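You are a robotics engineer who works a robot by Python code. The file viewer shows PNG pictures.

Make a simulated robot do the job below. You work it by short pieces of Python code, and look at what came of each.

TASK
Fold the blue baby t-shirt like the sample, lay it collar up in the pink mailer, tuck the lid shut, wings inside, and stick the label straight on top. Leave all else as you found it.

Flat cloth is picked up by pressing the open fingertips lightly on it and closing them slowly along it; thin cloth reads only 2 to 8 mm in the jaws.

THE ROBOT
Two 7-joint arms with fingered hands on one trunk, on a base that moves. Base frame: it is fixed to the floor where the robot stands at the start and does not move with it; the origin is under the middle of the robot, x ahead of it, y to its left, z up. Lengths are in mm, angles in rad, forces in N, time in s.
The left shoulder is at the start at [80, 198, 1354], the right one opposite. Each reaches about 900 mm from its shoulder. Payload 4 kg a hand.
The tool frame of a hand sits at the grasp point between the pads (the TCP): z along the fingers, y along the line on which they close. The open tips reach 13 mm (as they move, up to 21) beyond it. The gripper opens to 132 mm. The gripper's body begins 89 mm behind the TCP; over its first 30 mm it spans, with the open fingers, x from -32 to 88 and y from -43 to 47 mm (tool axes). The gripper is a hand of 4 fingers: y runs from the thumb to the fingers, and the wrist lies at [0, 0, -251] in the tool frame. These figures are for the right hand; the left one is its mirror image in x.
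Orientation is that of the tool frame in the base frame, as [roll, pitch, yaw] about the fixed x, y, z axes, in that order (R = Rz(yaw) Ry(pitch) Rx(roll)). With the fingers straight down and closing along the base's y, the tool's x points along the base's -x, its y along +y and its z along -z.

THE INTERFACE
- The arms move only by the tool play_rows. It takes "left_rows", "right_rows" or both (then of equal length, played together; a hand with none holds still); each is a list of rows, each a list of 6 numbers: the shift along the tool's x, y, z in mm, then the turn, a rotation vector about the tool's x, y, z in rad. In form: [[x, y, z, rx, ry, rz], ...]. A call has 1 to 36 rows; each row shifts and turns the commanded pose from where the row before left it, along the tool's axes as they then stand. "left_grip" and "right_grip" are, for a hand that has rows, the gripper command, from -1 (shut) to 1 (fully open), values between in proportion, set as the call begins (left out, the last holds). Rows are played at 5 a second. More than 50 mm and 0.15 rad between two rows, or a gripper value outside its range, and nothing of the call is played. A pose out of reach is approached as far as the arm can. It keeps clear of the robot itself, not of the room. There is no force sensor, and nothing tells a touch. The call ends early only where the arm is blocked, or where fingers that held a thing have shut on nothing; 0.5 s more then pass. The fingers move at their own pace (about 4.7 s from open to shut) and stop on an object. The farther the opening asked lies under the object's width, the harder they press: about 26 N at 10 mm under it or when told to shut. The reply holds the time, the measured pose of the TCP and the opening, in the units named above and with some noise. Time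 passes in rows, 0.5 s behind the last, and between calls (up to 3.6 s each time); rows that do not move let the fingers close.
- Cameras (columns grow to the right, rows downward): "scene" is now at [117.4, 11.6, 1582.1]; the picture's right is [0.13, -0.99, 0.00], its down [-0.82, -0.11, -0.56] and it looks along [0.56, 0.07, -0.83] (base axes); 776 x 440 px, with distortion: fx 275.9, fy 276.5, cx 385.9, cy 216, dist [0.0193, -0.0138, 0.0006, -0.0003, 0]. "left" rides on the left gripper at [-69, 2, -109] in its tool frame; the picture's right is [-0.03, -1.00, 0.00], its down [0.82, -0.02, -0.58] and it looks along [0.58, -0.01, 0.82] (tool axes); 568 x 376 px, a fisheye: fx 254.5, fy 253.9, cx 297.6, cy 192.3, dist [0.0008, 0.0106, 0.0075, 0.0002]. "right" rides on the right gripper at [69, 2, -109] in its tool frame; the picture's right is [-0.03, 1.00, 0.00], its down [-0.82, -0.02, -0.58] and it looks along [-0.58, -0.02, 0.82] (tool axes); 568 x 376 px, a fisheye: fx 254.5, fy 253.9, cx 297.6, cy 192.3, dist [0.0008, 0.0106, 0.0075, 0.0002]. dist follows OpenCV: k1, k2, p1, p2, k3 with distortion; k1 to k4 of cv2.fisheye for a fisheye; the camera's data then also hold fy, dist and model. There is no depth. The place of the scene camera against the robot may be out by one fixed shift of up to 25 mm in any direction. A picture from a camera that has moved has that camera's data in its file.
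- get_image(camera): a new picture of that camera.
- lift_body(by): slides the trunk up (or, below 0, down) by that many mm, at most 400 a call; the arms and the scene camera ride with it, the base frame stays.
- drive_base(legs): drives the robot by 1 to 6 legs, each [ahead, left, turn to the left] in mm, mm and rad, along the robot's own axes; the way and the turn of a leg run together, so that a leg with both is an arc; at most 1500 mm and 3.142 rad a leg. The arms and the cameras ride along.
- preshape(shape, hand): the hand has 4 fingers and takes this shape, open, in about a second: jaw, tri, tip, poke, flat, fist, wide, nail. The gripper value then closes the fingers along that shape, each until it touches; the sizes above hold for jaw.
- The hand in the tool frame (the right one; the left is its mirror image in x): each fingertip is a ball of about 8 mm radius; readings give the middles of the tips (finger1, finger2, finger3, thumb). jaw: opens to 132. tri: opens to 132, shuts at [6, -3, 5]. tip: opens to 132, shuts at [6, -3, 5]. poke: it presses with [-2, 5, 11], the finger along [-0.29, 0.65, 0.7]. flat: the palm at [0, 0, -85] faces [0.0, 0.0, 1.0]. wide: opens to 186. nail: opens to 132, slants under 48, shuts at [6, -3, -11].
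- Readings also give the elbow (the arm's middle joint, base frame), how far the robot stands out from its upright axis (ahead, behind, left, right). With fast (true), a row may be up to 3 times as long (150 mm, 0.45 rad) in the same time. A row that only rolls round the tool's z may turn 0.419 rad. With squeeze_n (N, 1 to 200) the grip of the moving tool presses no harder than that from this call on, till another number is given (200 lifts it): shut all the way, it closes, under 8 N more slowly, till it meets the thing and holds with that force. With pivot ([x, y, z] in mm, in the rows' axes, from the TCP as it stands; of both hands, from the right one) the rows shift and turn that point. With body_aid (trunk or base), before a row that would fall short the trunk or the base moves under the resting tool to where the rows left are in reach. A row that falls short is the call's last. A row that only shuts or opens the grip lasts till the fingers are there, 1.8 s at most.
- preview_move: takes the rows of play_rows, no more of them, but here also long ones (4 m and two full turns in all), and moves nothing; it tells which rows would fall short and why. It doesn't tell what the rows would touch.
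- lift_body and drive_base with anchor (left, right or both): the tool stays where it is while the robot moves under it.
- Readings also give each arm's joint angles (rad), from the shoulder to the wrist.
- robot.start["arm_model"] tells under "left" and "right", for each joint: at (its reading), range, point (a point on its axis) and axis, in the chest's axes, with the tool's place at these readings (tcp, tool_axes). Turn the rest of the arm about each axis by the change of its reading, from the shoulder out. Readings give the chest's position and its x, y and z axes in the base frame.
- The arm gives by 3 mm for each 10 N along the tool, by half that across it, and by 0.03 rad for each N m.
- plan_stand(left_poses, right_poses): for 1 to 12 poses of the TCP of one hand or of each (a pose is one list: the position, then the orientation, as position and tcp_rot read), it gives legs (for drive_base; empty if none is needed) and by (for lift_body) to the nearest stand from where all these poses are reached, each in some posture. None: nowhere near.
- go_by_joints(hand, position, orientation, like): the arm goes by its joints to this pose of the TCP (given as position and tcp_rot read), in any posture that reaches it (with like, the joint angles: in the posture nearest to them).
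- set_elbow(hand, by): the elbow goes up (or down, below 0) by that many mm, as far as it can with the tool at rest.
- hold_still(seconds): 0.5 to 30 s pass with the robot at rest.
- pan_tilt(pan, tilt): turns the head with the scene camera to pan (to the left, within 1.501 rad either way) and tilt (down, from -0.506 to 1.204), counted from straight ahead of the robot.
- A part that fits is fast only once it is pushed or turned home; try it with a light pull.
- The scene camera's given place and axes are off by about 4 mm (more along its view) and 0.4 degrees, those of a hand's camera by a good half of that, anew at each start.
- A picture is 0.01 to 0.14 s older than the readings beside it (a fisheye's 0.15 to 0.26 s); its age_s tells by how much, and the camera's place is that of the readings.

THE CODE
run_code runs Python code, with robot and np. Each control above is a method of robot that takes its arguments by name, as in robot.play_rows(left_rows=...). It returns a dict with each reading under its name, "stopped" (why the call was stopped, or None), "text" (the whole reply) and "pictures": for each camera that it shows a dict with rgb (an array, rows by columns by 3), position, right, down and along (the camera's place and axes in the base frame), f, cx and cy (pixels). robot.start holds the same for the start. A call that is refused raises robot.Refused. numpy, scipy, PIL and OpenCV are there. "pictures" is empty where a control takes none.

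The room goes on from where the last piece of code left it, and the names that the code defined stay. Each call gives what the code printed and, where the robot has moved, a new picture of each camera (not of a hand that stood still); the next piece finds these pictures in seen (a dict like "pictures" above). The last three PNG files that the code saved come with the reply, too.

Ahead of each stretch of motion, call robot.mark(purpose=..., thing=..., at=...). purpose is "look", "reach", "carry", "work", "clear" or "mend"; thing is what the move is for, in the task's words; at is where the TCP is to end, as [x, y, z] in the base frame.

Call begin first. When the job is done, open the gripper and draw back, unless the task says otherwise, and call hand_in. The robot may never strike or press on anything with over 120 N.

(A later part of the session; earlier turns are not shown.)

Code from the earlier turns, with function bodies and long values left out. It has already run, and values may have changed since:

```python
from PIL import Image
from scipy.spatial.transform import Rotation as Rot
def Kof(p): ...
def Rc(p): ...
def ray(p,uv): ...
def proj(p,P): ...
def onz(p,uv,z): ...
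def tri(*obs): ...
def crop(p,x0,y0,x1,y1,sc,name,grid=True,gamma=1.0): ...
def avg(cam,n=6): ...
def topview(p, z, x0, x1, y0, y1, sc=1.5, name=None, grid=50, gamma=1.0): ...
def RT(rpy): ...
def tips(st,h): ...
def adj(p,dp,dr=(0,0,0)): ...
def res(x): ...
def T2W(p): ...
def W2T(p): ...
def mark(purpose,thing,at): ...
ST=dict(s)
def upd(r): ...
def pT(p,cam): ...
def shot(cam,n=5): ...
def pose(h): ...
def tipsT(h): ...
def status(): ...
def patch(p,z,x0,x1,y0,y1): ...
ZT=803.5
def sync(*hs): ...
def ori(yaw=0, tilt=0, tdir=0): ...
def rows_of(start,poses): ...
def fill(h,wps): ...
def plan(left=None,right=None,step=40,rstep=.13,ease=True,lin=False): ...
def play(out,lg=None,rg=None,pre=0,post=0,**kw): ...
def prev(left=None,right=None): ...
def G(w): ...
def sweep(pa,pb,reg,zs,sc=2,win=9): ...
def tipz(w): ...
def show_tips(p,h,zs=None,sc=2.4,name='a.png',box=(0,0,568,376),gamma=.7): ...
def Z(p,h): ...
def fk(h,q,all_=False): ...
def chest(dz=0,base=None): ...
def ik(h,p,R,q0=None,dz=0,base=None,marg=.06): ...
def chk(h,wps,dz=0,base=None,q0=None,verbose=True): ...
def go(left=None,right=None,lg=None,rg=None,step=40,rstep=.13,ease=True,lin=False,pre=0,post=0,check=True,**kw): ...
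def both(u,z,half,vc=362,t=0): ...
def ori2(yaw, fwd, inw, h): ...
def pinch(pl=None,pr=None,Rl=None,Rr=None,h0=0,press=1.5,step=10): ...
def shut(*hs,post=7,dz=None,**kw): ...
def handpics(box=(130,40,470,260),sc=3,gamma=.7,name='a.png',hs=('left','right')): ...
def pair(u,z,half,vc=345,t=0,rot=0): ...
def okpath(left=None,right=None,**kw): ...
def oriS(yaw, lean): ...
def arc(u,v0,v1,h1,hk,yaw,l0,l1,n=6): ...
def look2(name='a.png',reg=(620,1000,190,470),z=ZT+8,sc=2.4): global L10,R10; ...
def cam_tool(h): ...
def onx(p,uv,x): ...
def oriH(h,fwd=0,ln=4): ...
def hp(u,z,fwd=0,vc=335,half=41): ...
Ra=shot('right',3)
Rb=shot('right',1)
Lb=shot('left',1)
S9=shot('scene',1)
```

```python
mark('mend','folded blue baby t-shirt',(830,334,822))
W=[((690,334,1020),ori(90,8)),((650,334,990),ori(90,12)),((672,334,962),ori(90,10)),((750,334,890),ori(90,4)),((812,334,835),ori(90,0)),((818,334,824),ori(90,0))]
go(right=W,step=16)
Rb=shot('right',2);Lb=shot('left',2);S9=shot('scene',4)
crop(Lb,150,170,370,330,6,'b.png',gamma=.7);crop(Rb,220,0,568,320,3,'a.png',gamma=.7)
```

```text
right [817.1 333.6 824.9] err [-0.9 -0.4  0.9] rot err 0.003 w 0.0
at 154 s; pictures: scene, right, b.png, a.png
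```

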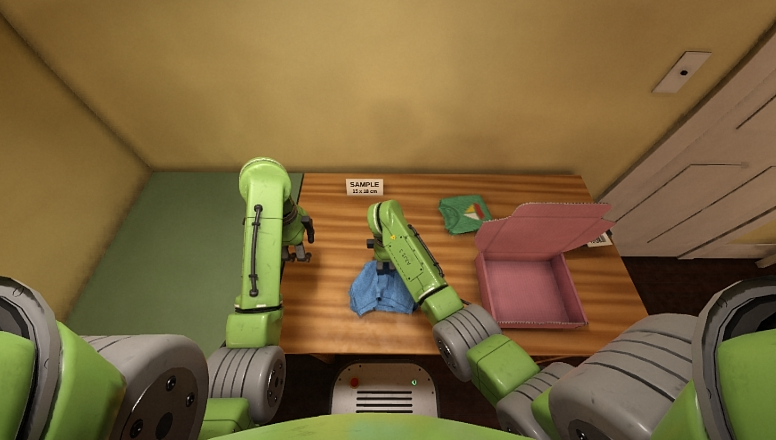

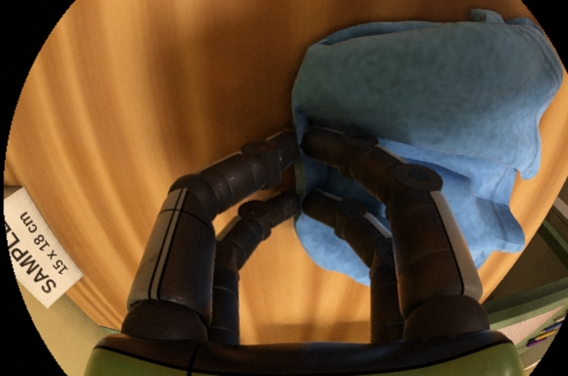

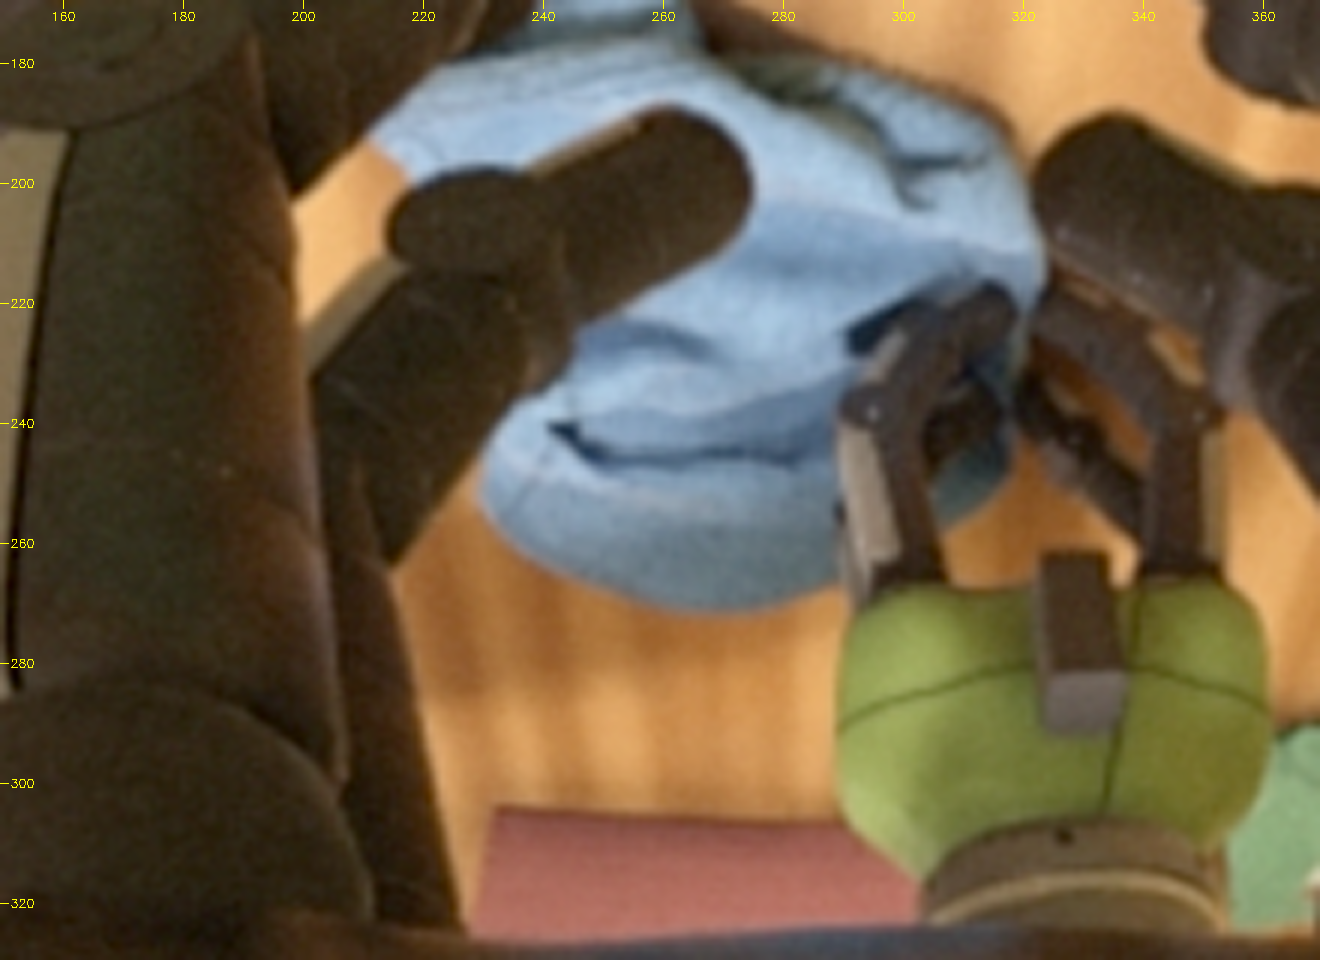

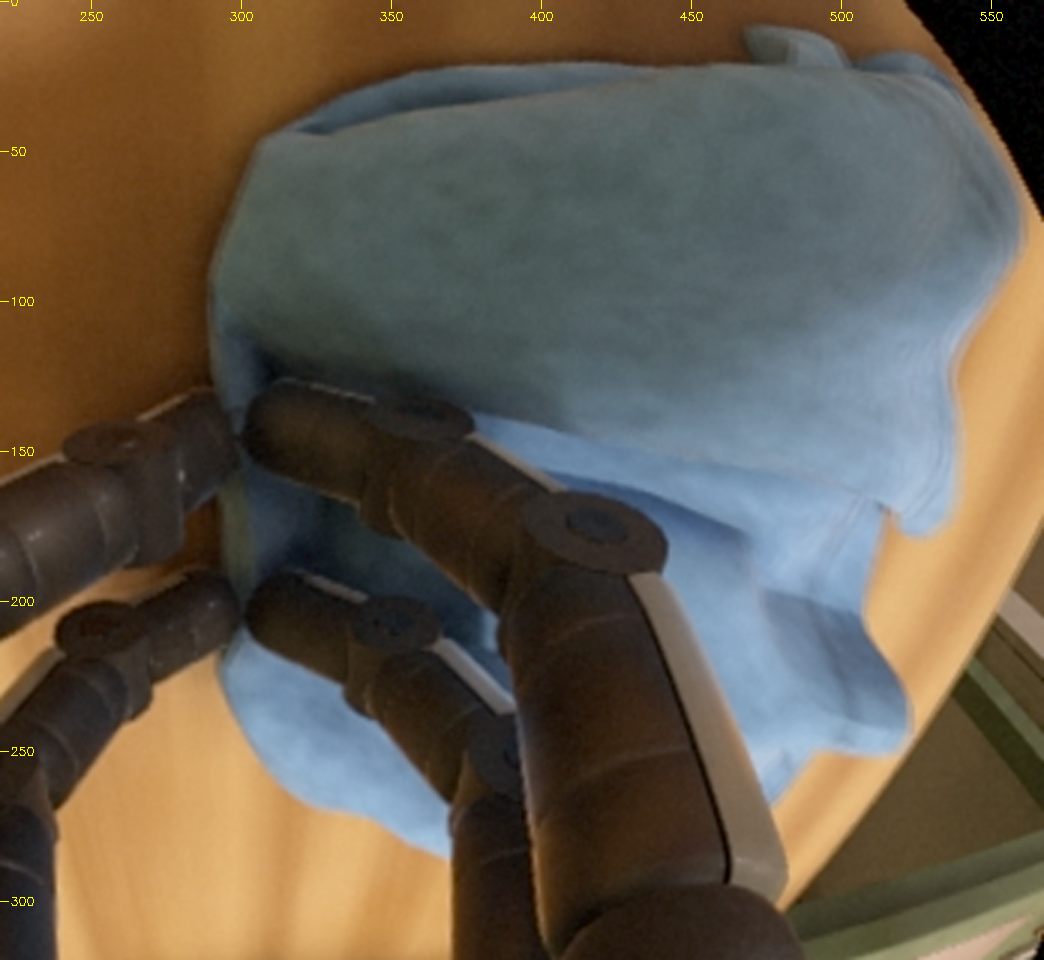

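```python
mark('clear','folded blue baby t-shirt',(760,190,930))
go(right=[(822,334,824)],rg=G(30),step=1.5,ease=False,post=1,check=False)
go(right=[(824,334,870),(790,270,960),(740,190,1000)],left=[(776,545,1004),(760,520,1004),(740,480,1000)],step=30)
mark('mend','folded blue baby t-shirt',(740,190,900))
upd(robot.lift_body(by=-100)); sync()
Rb=shot('right',4);Lb=shot('left',4);S9=shot('scene',10)
topview(S9,ZT+15,600,880,190,490,3.5,'a.png',grid=20)
Image.fromarray(np.vstack([crop(p,130,130,470,330,3.2,None,gamma=.7) for p in(Lb,Rb)])).save('b.png')
```

```text
right [821.  333.8 824.2] err [-1.  -0.2  0.2] rot err 0.003 w 31.1
left [ 738.9  479.5 1000.5] err [-1.1 -0.5  0.5] rot err 0.006 w 25.9
right [ 738.8  190.2 1001.3] err [-1.2  0.2  1.3] rot err 0.003 w 30.8
at 160 s; pictures: scene, right, left, a.png, b.png
```

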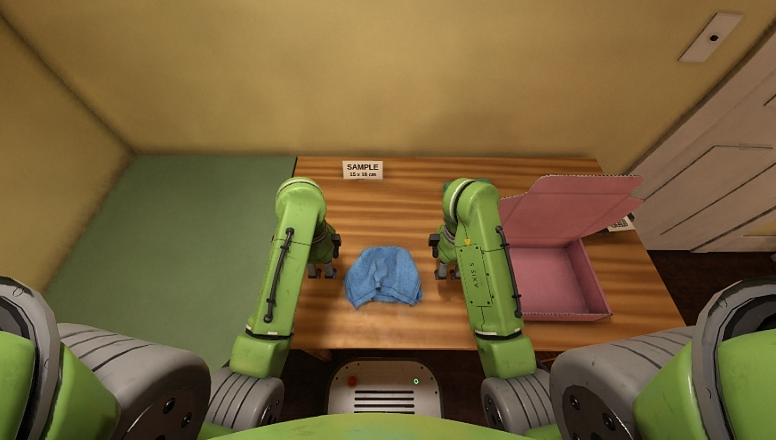

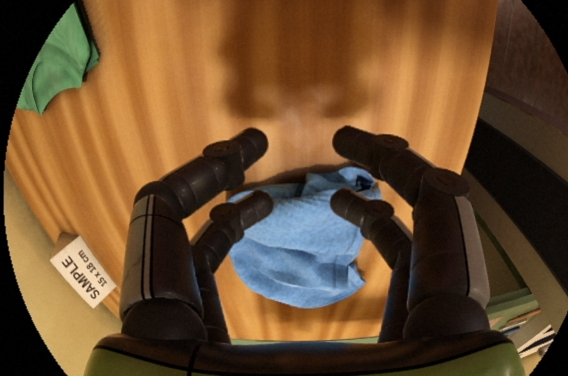

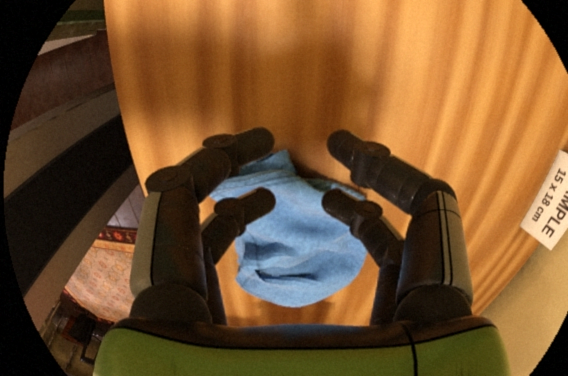

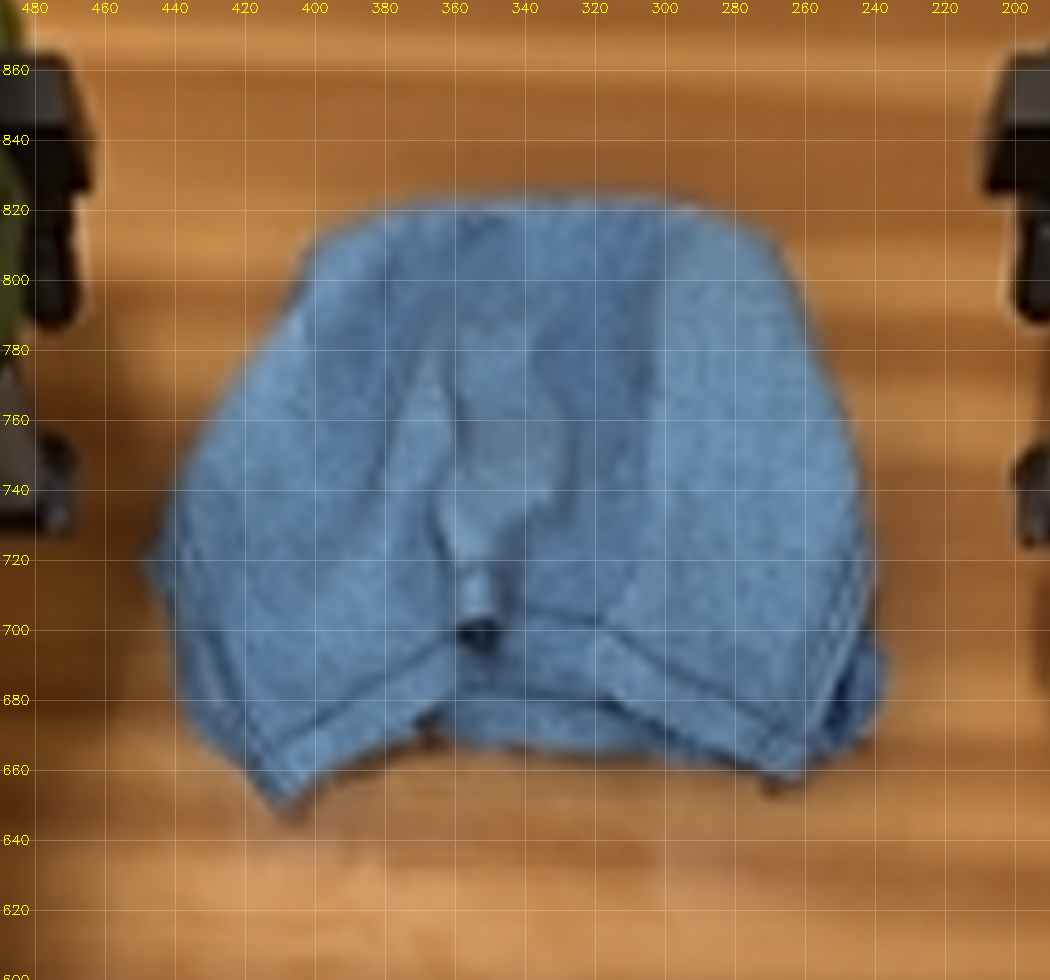

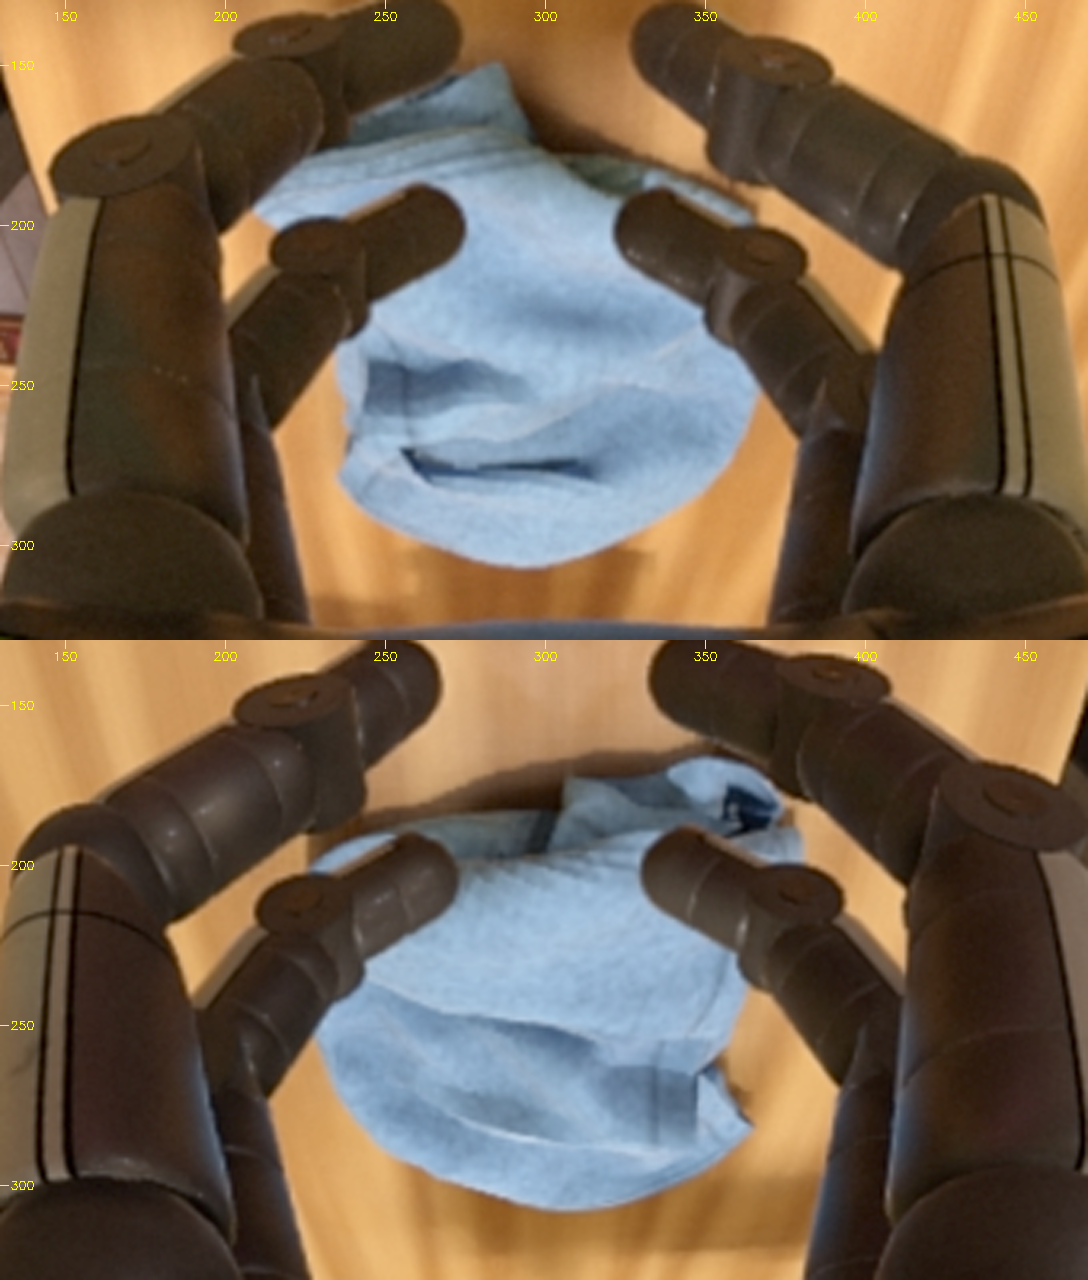

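```python
sl=proj(S9,[649,408,ZT+15])[0]; sr=proj(S9,[657,263,ZT+15])[0]; print(sl,sr)
print(tri((S9,sl),(Lb,(208.5,197)),(Rb,(364.5,281))))
print(tri((S9,sr),(Rb,(380,190))))
c1=crop(Lb,195,135,315,235,6,None,gamma=.7);c2=crop(Rb,290,150,410,250,6,None,gamma=.7)
Image.fromarray(np.hstack([c1,c2])).save('a.png')
crop(S9,335,260,435,320,13,'b.png',gamma=.8)
```

```text
[356.  307.7] [412.7 304.5]
(array([652.2, 406.8, 817. ]), [1.2691009129704889, 2.455552147856548, 0.9155188636057872])
(array([658.7, 262. , 810.4]), [0.21974674012104736, 0.4922011797326586])
at 160 s; pictures: a.png, b.png
```

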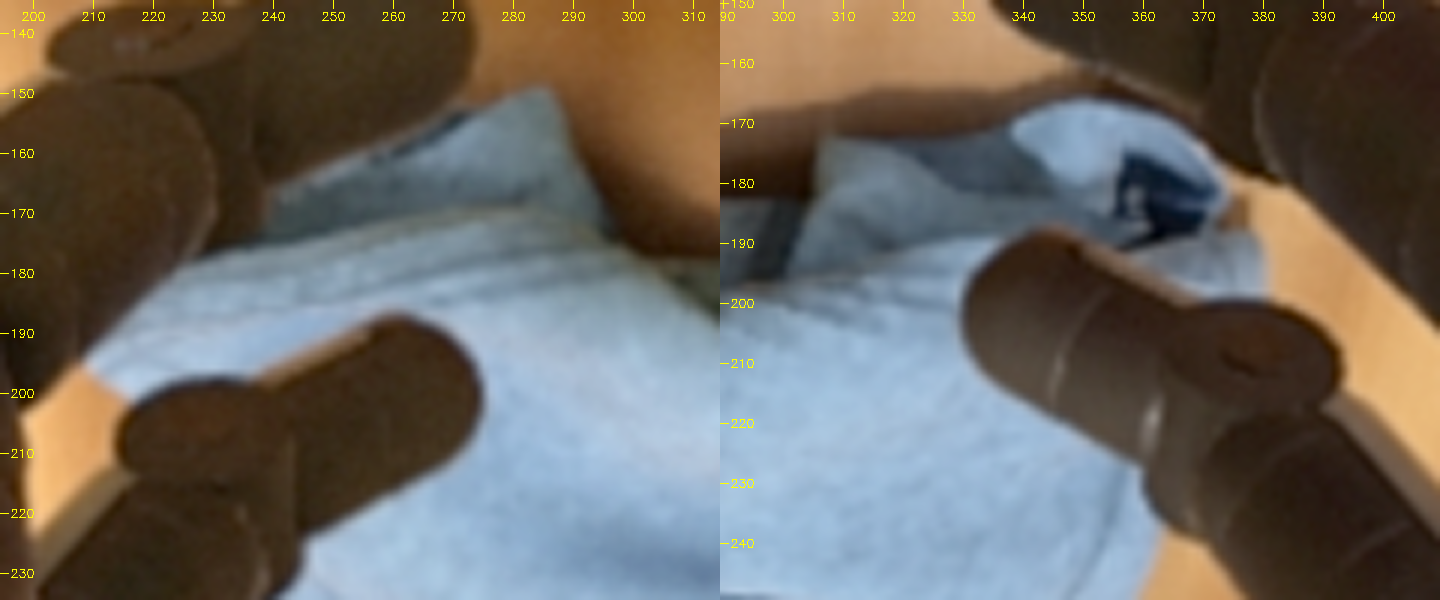

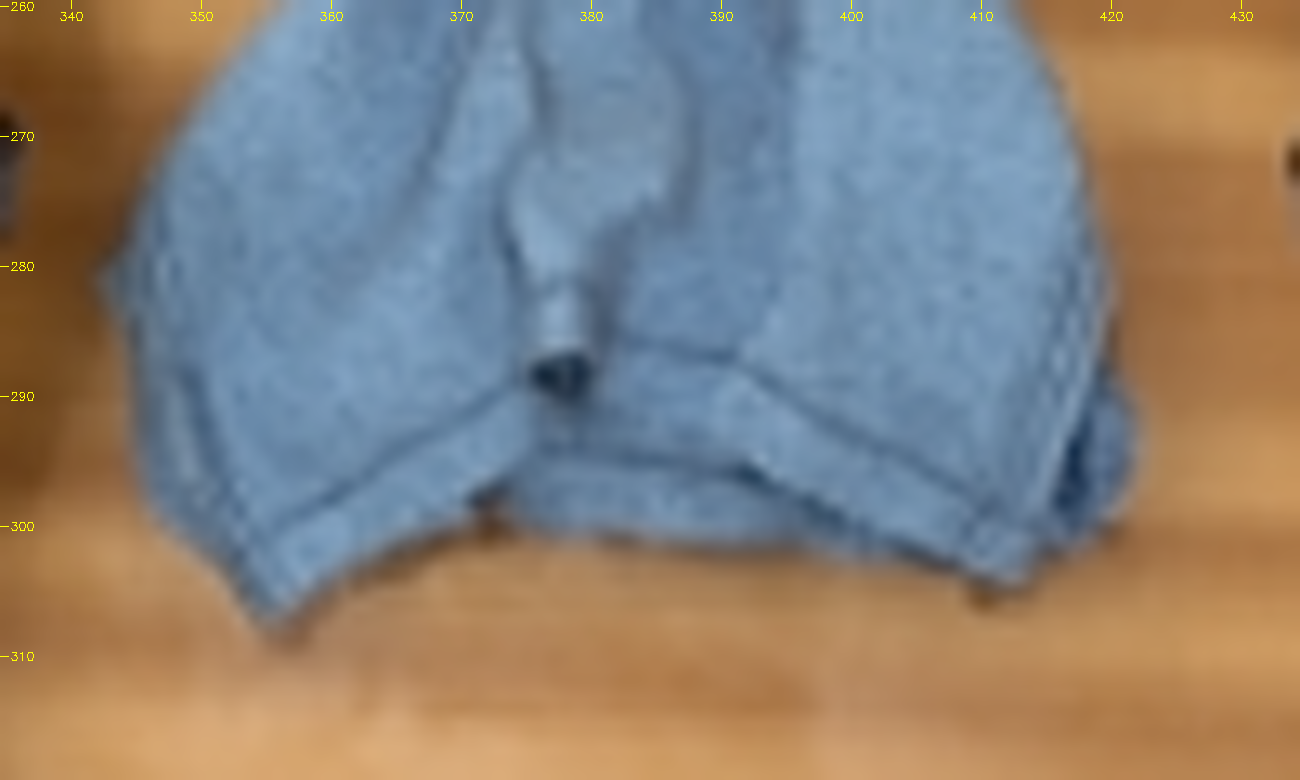

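```python
def oriG(h,yaw=0,fwd=0,ln=0):
    return Rot.from_euler('z',yaw,degrees=True).as_matrix()@oriH(h,fwd,ln)
def tcp_for(ball,R,h,w,side):  # outer (camera-side) pair; side=-1 near finger, +1 far finger (in base u)
    x=18 if h=='right' else -18
    sy=np.sign(R[0,1])*side
    return np.array(ball,float)-R@[x,sy*(w/2+8),5.3]
RL=oriG('left',-15,25,15);RR=oriG('right',15,25,15)
pl=tcp_for((632,408,ZT+8+35),RL,'left',36,-1); pr_=tcp_for((638,261,ZT+8+35),RR,'right',36,-1)
print(pl,pr_)
mark('mend','hem corners of the blue baby t-shirt',pr_)
go(left=[((690,450,900),oriG('left',-8,15,8)),(pl,RL)],right=[((690,220,900),oriG('right',8,15,8)),(pr_,RR)],lg=G(36),rg=G(36),step=22)
Rb=shot('right',5);Lb=shot('left',5)
crop(Lb,170,40,420,260,5,'a.png',gamma=.65);crop(Rb,190,40,440,260,5,'b.png',gamma=.65)
```

```text
[646.6 387.5 866.4] [652.6 281.5 866.4]
left [646.5 387.4 866.2] err [-0.1 -0.1 -0.2] rot err 0.003 w 35.4
right [653.7 281.7 864.9] err [ 1.1  0.2 -1.5] rot err 0.007 w 36.2
at 163 s; pictures: scene, right, left, a.png, b.png
```

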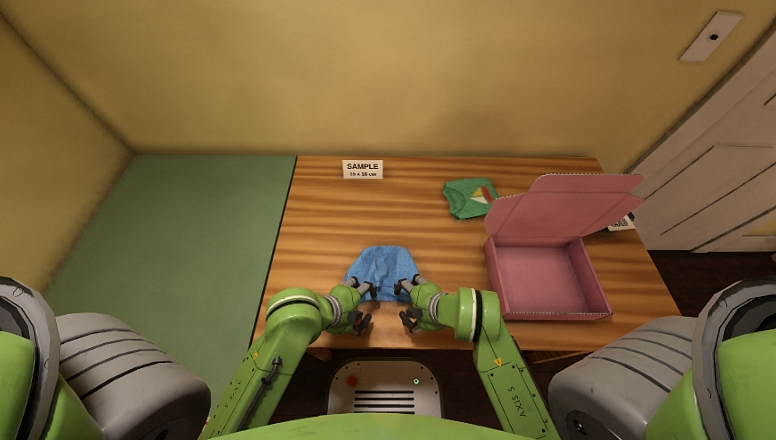

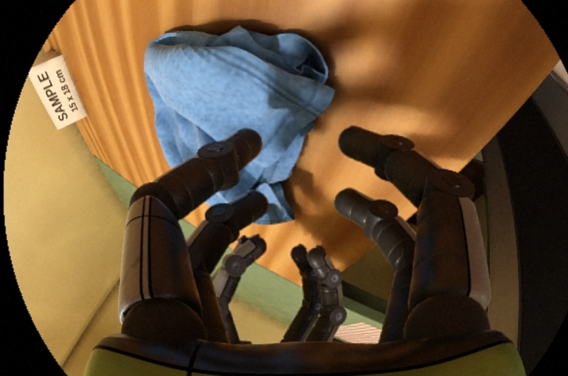

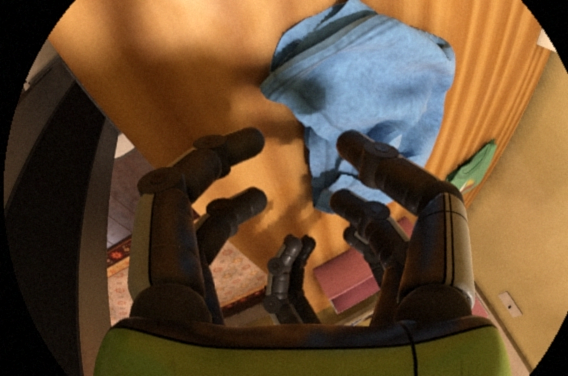

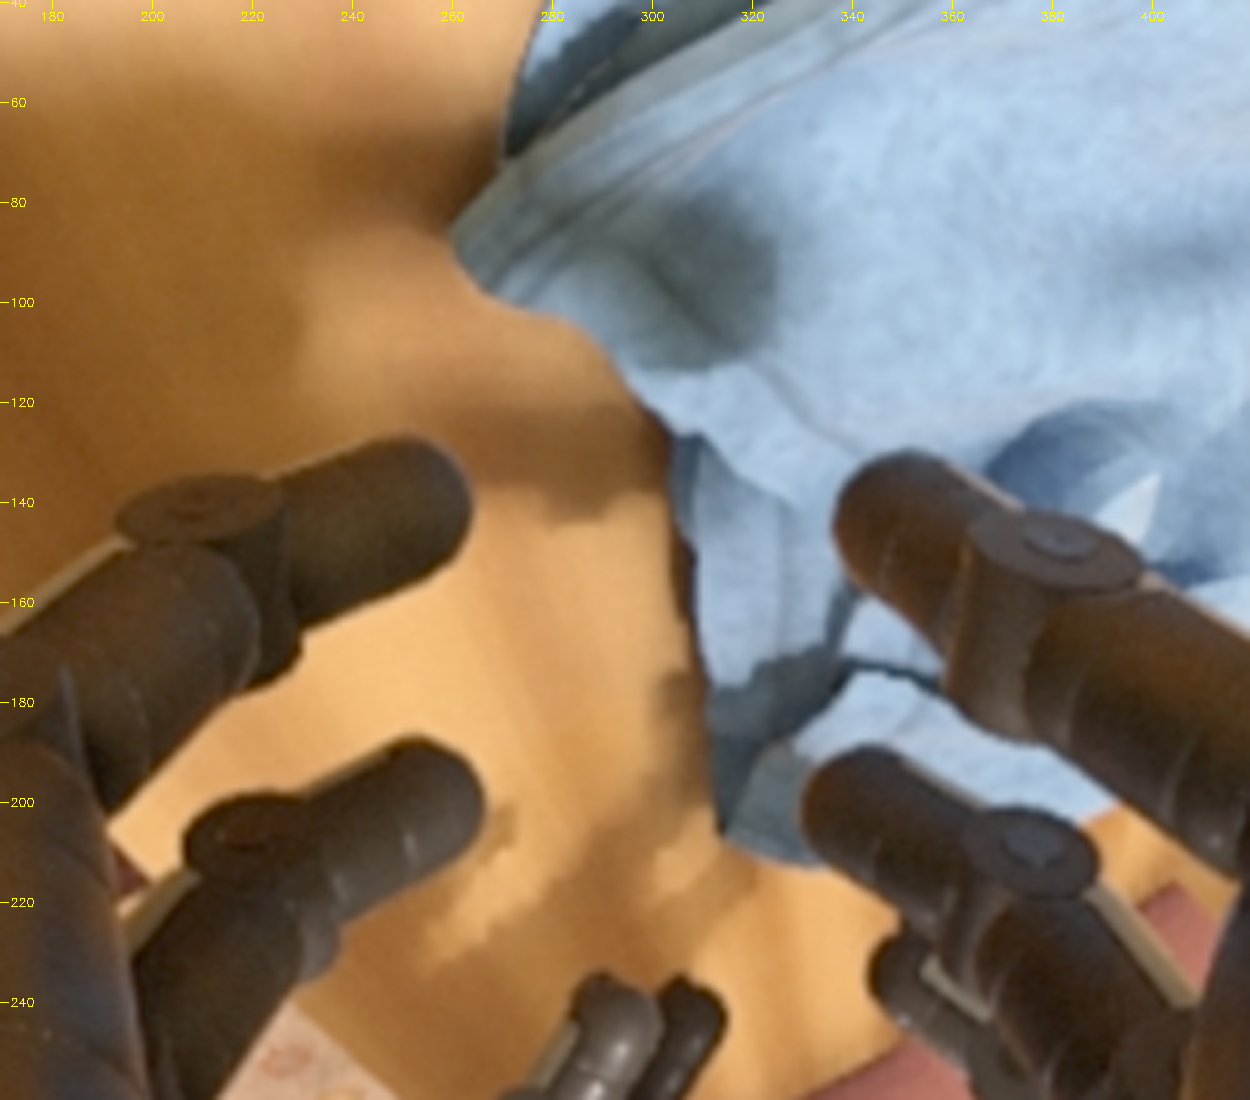

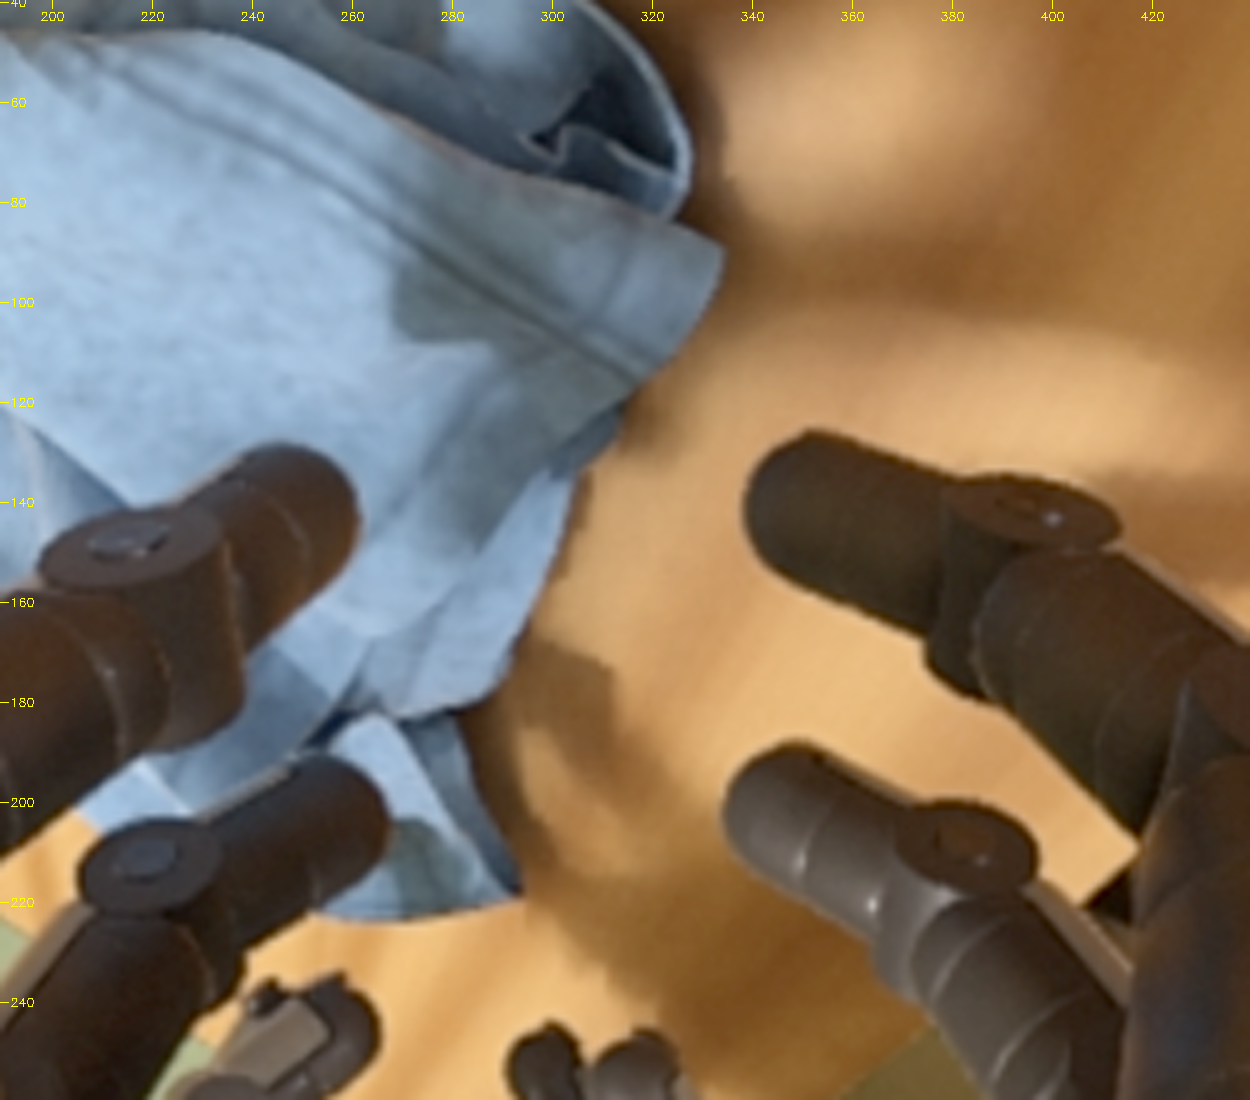

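```python
print('L tip',tri((Lb,(260,87)),(Rb,(294,218))))
print('L seam',tri((Lb,(267,98)),(S9,(356,307.3))))
print('L hem mid',tri((Lb,(286,104)),(Rb,(270,184))))
print('R tip',tri((Rb,(335,90)),(Lb,(314,207))),tri((Rb,(335,90)),(S9,(414,303))))
print('R seam',tri((Rb,(319,116)),(S9,(411,304))),tri((Rb,(319,116)),(Lb,(314,207))))
print('lower roll L',onz(Lb,[(270,70),(273,50),(304,130),(306,160)],ZT+8),'R',onz(Rb,[(328,75),(313,124),(300,150),(288,178)],ZT+8))
Image.fromarray(np.hstack([topview(Lb,ZT+14,620,760,320,460,4.5,None,grid=10,gamma=.7),topview(Rb,ZT+14,620,760,215,355,4.5,None,grid=10,gamma=.7)])).save('a.png')
```

```text
L tip (array([652.7, 412.5, 811.1]), [0.19323176548034576, 0.12243898636289868])
L seam (array([651.8, 408. , 817.9]), [2.7300733493596128, 0.6404768902537602])
L hem mid (array([677.6, 384.5, 803.3]), [15.333513066405901, 10.88093176778392])
R tip (array([660.6, 258.4, 809.7]), [1.4838939288505155, 0.8305061268296741]) (array([661.3, 258.4, 810.4]), [2.8419152808275436, 0.7088579597362193])
R seam (array([658.4, 268.2, 826.5]), [3.8756931416885188, 0.8966533362708812]) (array([660.7, 274.1, 819.3]), [1.934775662567545, 1.1988143015631771])
lower roll L [[661.7 420.6 811.5]
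 [666.9 431.8 811.5]
 [671.7 364.9 811.5]
 [666.8 333.9 811.5]] R [[666.3 249.8 811.5]
 [665.3 288.6 811.5]
 [668.3 316.9 811.5]
 [671.  354.8 811.5]]
at 163 s; pictures: a.png
```

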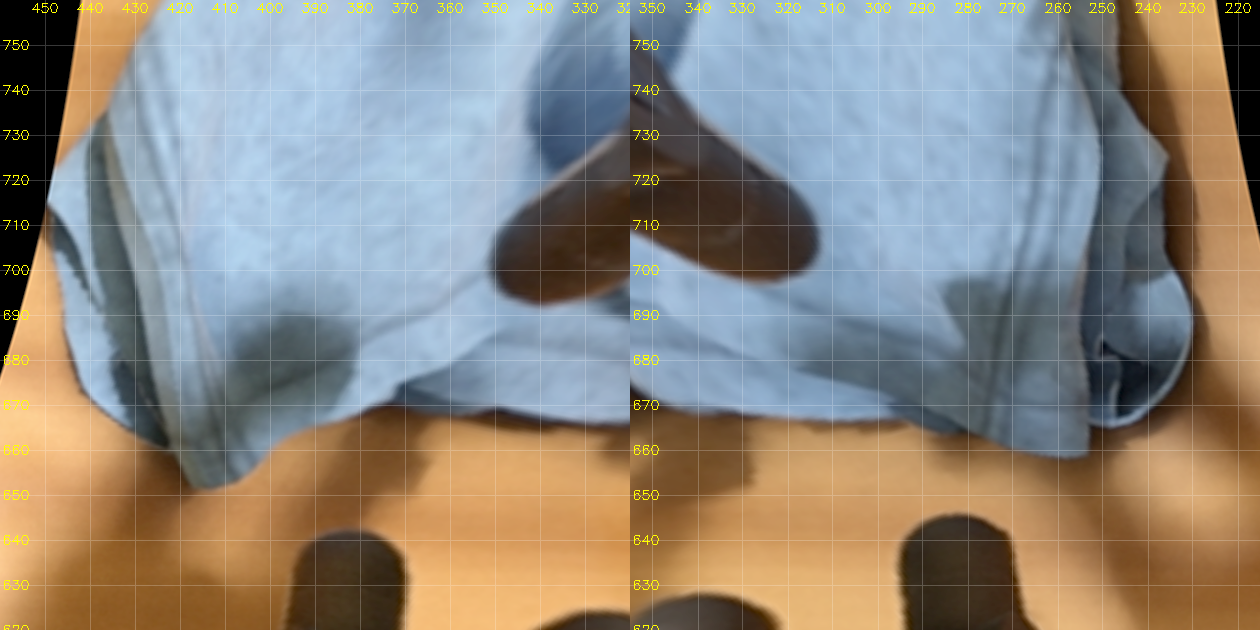

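```python
mark('mend','hem of the blue baby t-shirt',(685,352,875))
go(left=[((690,470,900),oriG('left',0,12,5)),((760,520,905),ori(-270))],right=[((655,300,885),ori(60,18)),((672,352,875),ori(0,8))],rg=G(26),step=24)
Rc=shot('right',6)
crop(Rc,130,60,470,260,4,'a.png',gamma=.65)
```

```text
left [759.8 521.1 904.5] err [-0.2  1.1 -0.5] rot err 0.008 w 35.4
right [672.5 352.7 873.5] err [ 0.5  0.7 -1.5] rot err 0.007 w 26.5
at 167 s; pictures: scene, right, left, a.png
```

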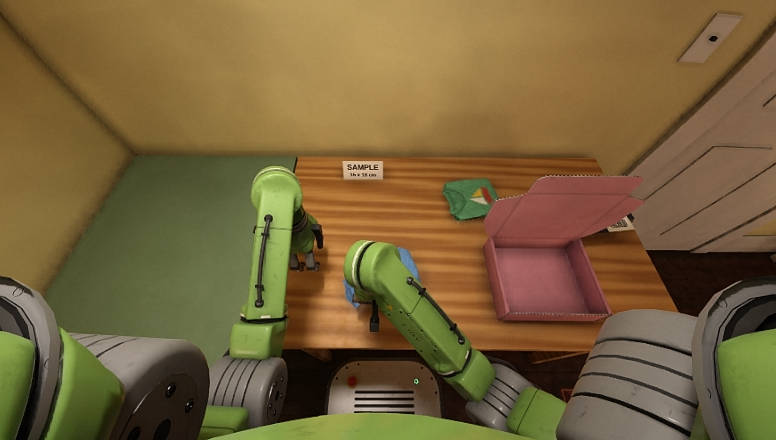

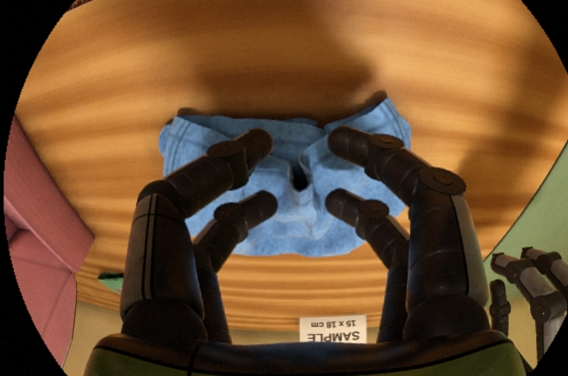

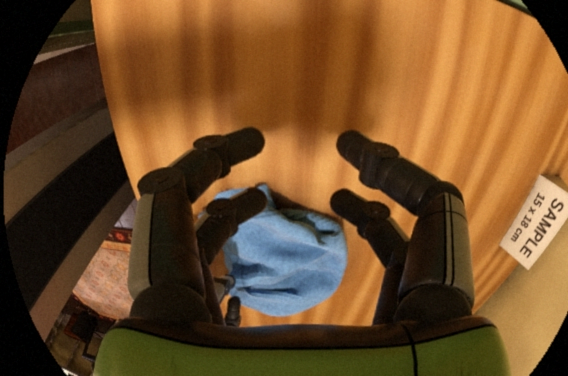

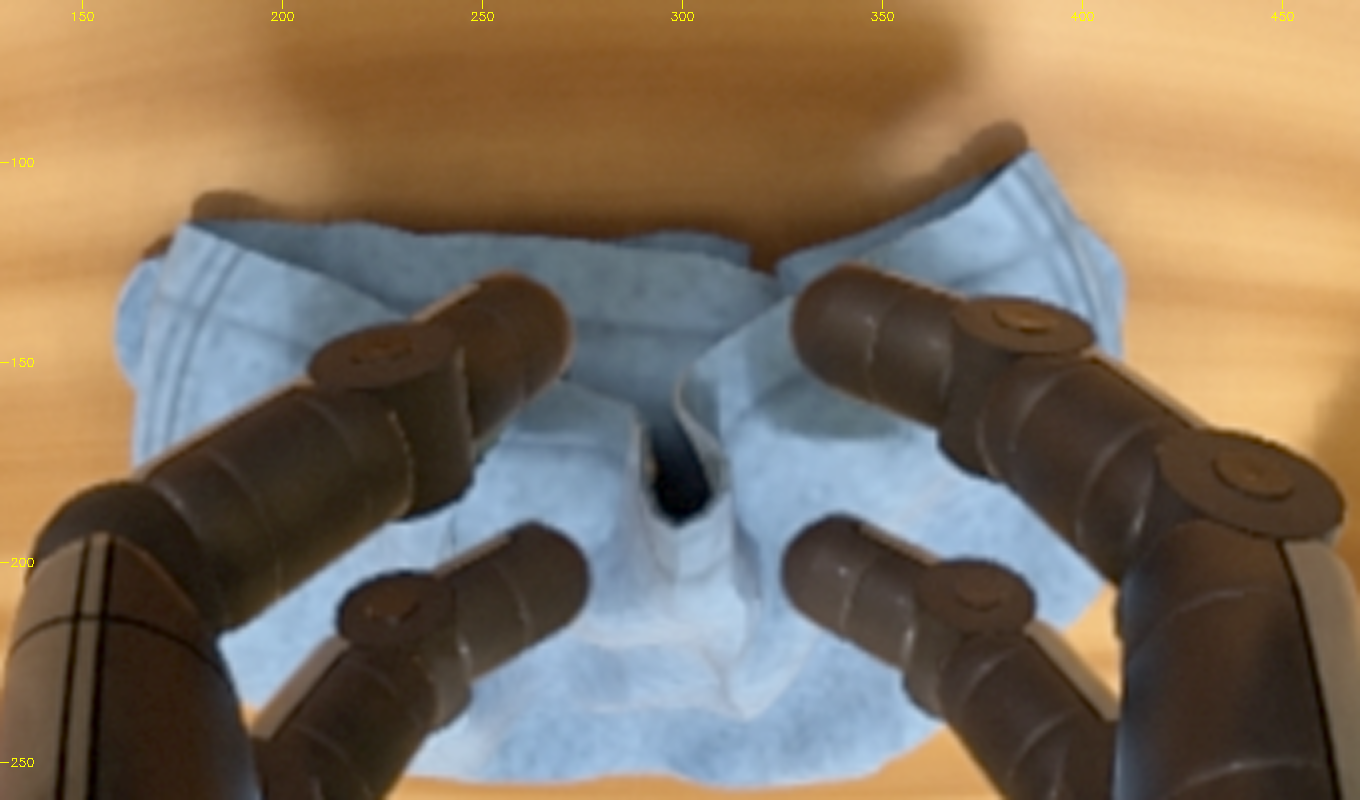

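```python
X,e_=tri((Rc,(299,191)),(S9,(378,286.5)));print(X,e_)
print(tri((Rc,(298,158)),(S9,(375,292))),tri((Rc,(387,97)),(S9,(356,307.5))),tri((Rc,(176,116)),(S9,(413.5,304))))
```

```text
Traceback (most recent call last):
  File "code60", line 2, in <module>
    X,e_=tri((Rc,(299,191)),(S9,(378,286.5)));print(X,e_)
         ~~~^^^^^^^^^^^^^^^^^^^^^^^^^^^^^^^^^
  File "code2", line 38, in tri
    d=ray(p,uv)[0]; M=np.eye(3)-np.outer(d,d); A+=M; b+=M@p['position']
      ~~~^^^^^^
  File "code2", line 18, in ray
    return d@Rc(p).T
             ~~^^^
TypeError: 'dict' object is not callable
at 167 s; pictures: none, as the robot has not moved
```

```python
Rpic=Rc
def Rc(p): return np.stack([p['right'],p['down'],p['along']],1).astype(float)
X,e_=tri((Rpic,(299,191)),(S9,(378,286.5)));print(X,e_)
print(tri((Rpic,(298,158)),(S9,(375,292))),tri((Rpic,(387,97)),(S9,(356,307.5))),tri((Rpic,(176,116)),(S9,(413.5,304))))
Lp=shot('left',5);crop(Lp,200,170,360,330,6,'a.png',gamma=.7);print(proj(Lp,X))
```

```text
[689.  352.2 864. ] [1.2047586978782097, 0.28687931731508626]
(array([681. , 356. , 843.3]), [5.7417705943331905, 1.3963030355899493]) (array([646.5, 408. , 826.2]), [1.873048365867741, 0.5337707081799345]) (array([661.9, 259.6, 806. ]), [0.38263591119300916, 0.09209676214603384])
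[[230. 288.]]
at 167 s; pictures: a.png
```

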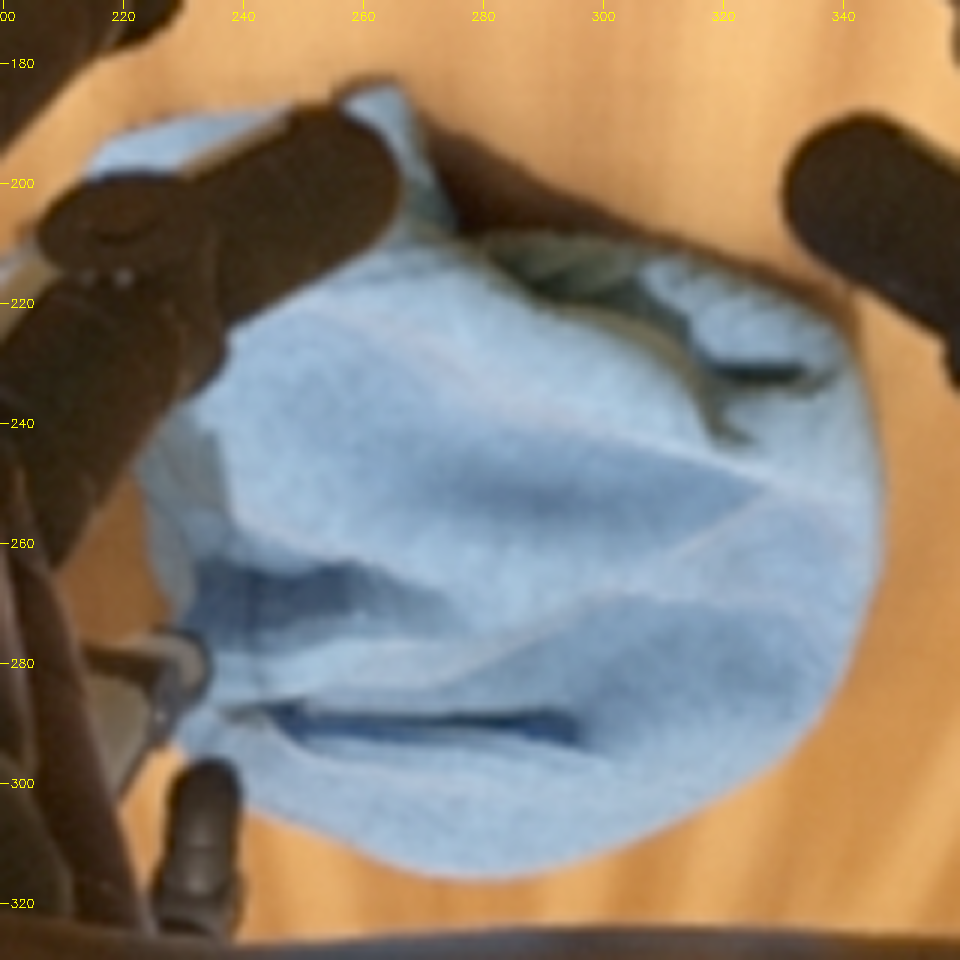

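```python
mark('mend','hem of the blue baby t-shirt',(955,345,830))
go(right=[((690,353,880),ori(0,4)),((712,353,876),ori(0)),((713,353,854),ori(0))],step=14)
shut('right',post=4)
go(right=[(718,352,885),(770,348,940),(850,344,950),(925,340,895),(965,338,845),(975,338,835)],step=22)
S9=shot('scene',3);Lp=shot('left',3);Rp=shot('right',3)
crop(S9,320,190,450,330,7,'a.png',gamma=.8)
```

```text
right [714.2 354.1 852.5] err [ 1.2  1.1 -1.5] rot err 0.008 w 26.5
right [714.  354.1 852.7] err [ 1.   1.1 -1.3] rot err 0.008 w 0.0
right gaps 14.8 14.5 [[17.6, 7.8, 6.3], [-18.1, 5.0, 7.6], [-18.1, -9.5, 5.7], [18.6, -7.0, 6.7]]
right [975.3 337.8 833.4] err [ 0.3 -0.2 -1.6] rot err 0.009 w 0.0
at 176 s; pictures: scene, right, a.png
```

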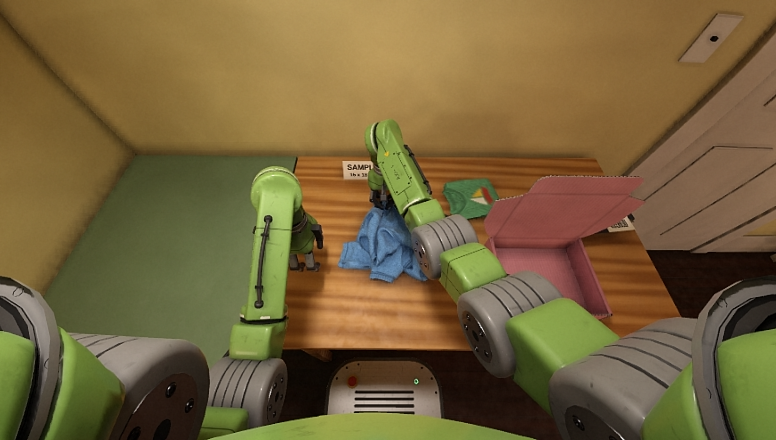

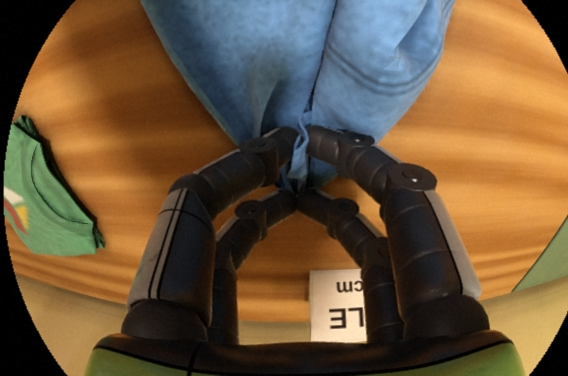

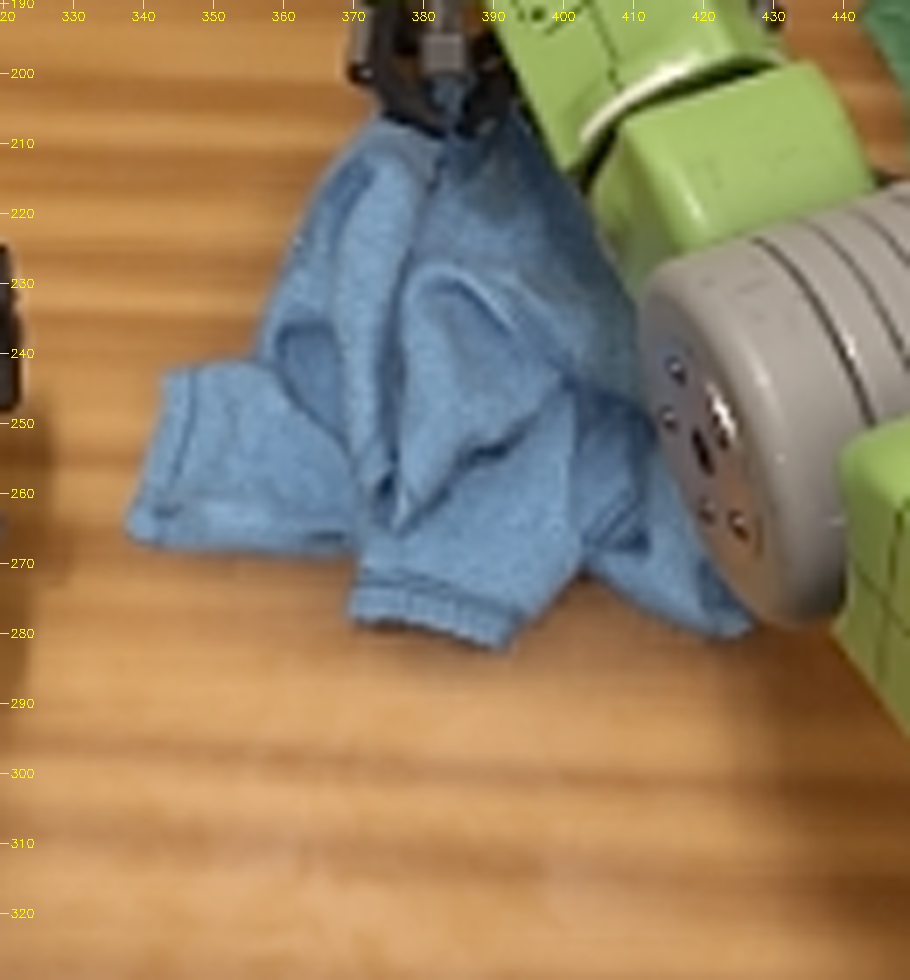

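```python
mark('mend','sleeves of the blue baby t-shirt',(760,175,905))
go(right=[(975,338,836)],rg=G(36),ease=False,post=3,check=False)
go(right=[((970,335,885),ori(0)),((880,250,915),ori(45)),((760,150,905),ori(90))],left=[(760,520,905),(765,535,905),(770,550,905)],step=30)
Rp=shot('right',5);Lp=shot('left',5);S9=shot('scene',10)
topview(S9,ZT+6,660,1020,160,520,3,'a.png',grid=20)
Image.fromarray(np.hstack([topview(Lp,ZT+6,680,900,340,520,3.6,None,grid=20,gamma=.7),topview(Rp,ZT+6,680,900,170,350,3.6,None,grid=20,gamma=.7)])).save('b.png')
```

```text
right [975.6 337.9 833.6] err [ 0.6 -0.1 -2.4] rot err 0.008 w 37.8
left [769.6 550.5 904. ] err [-0.4  0.5 -1. ] rot err 0.009 w 35.4
right [760.4 149.9 904.4] err [ 0.4 -0.1 -0.6] rot err 0.006 w 37.0
at 181 s; pictures: scene, right, left, a.png, b.png
```

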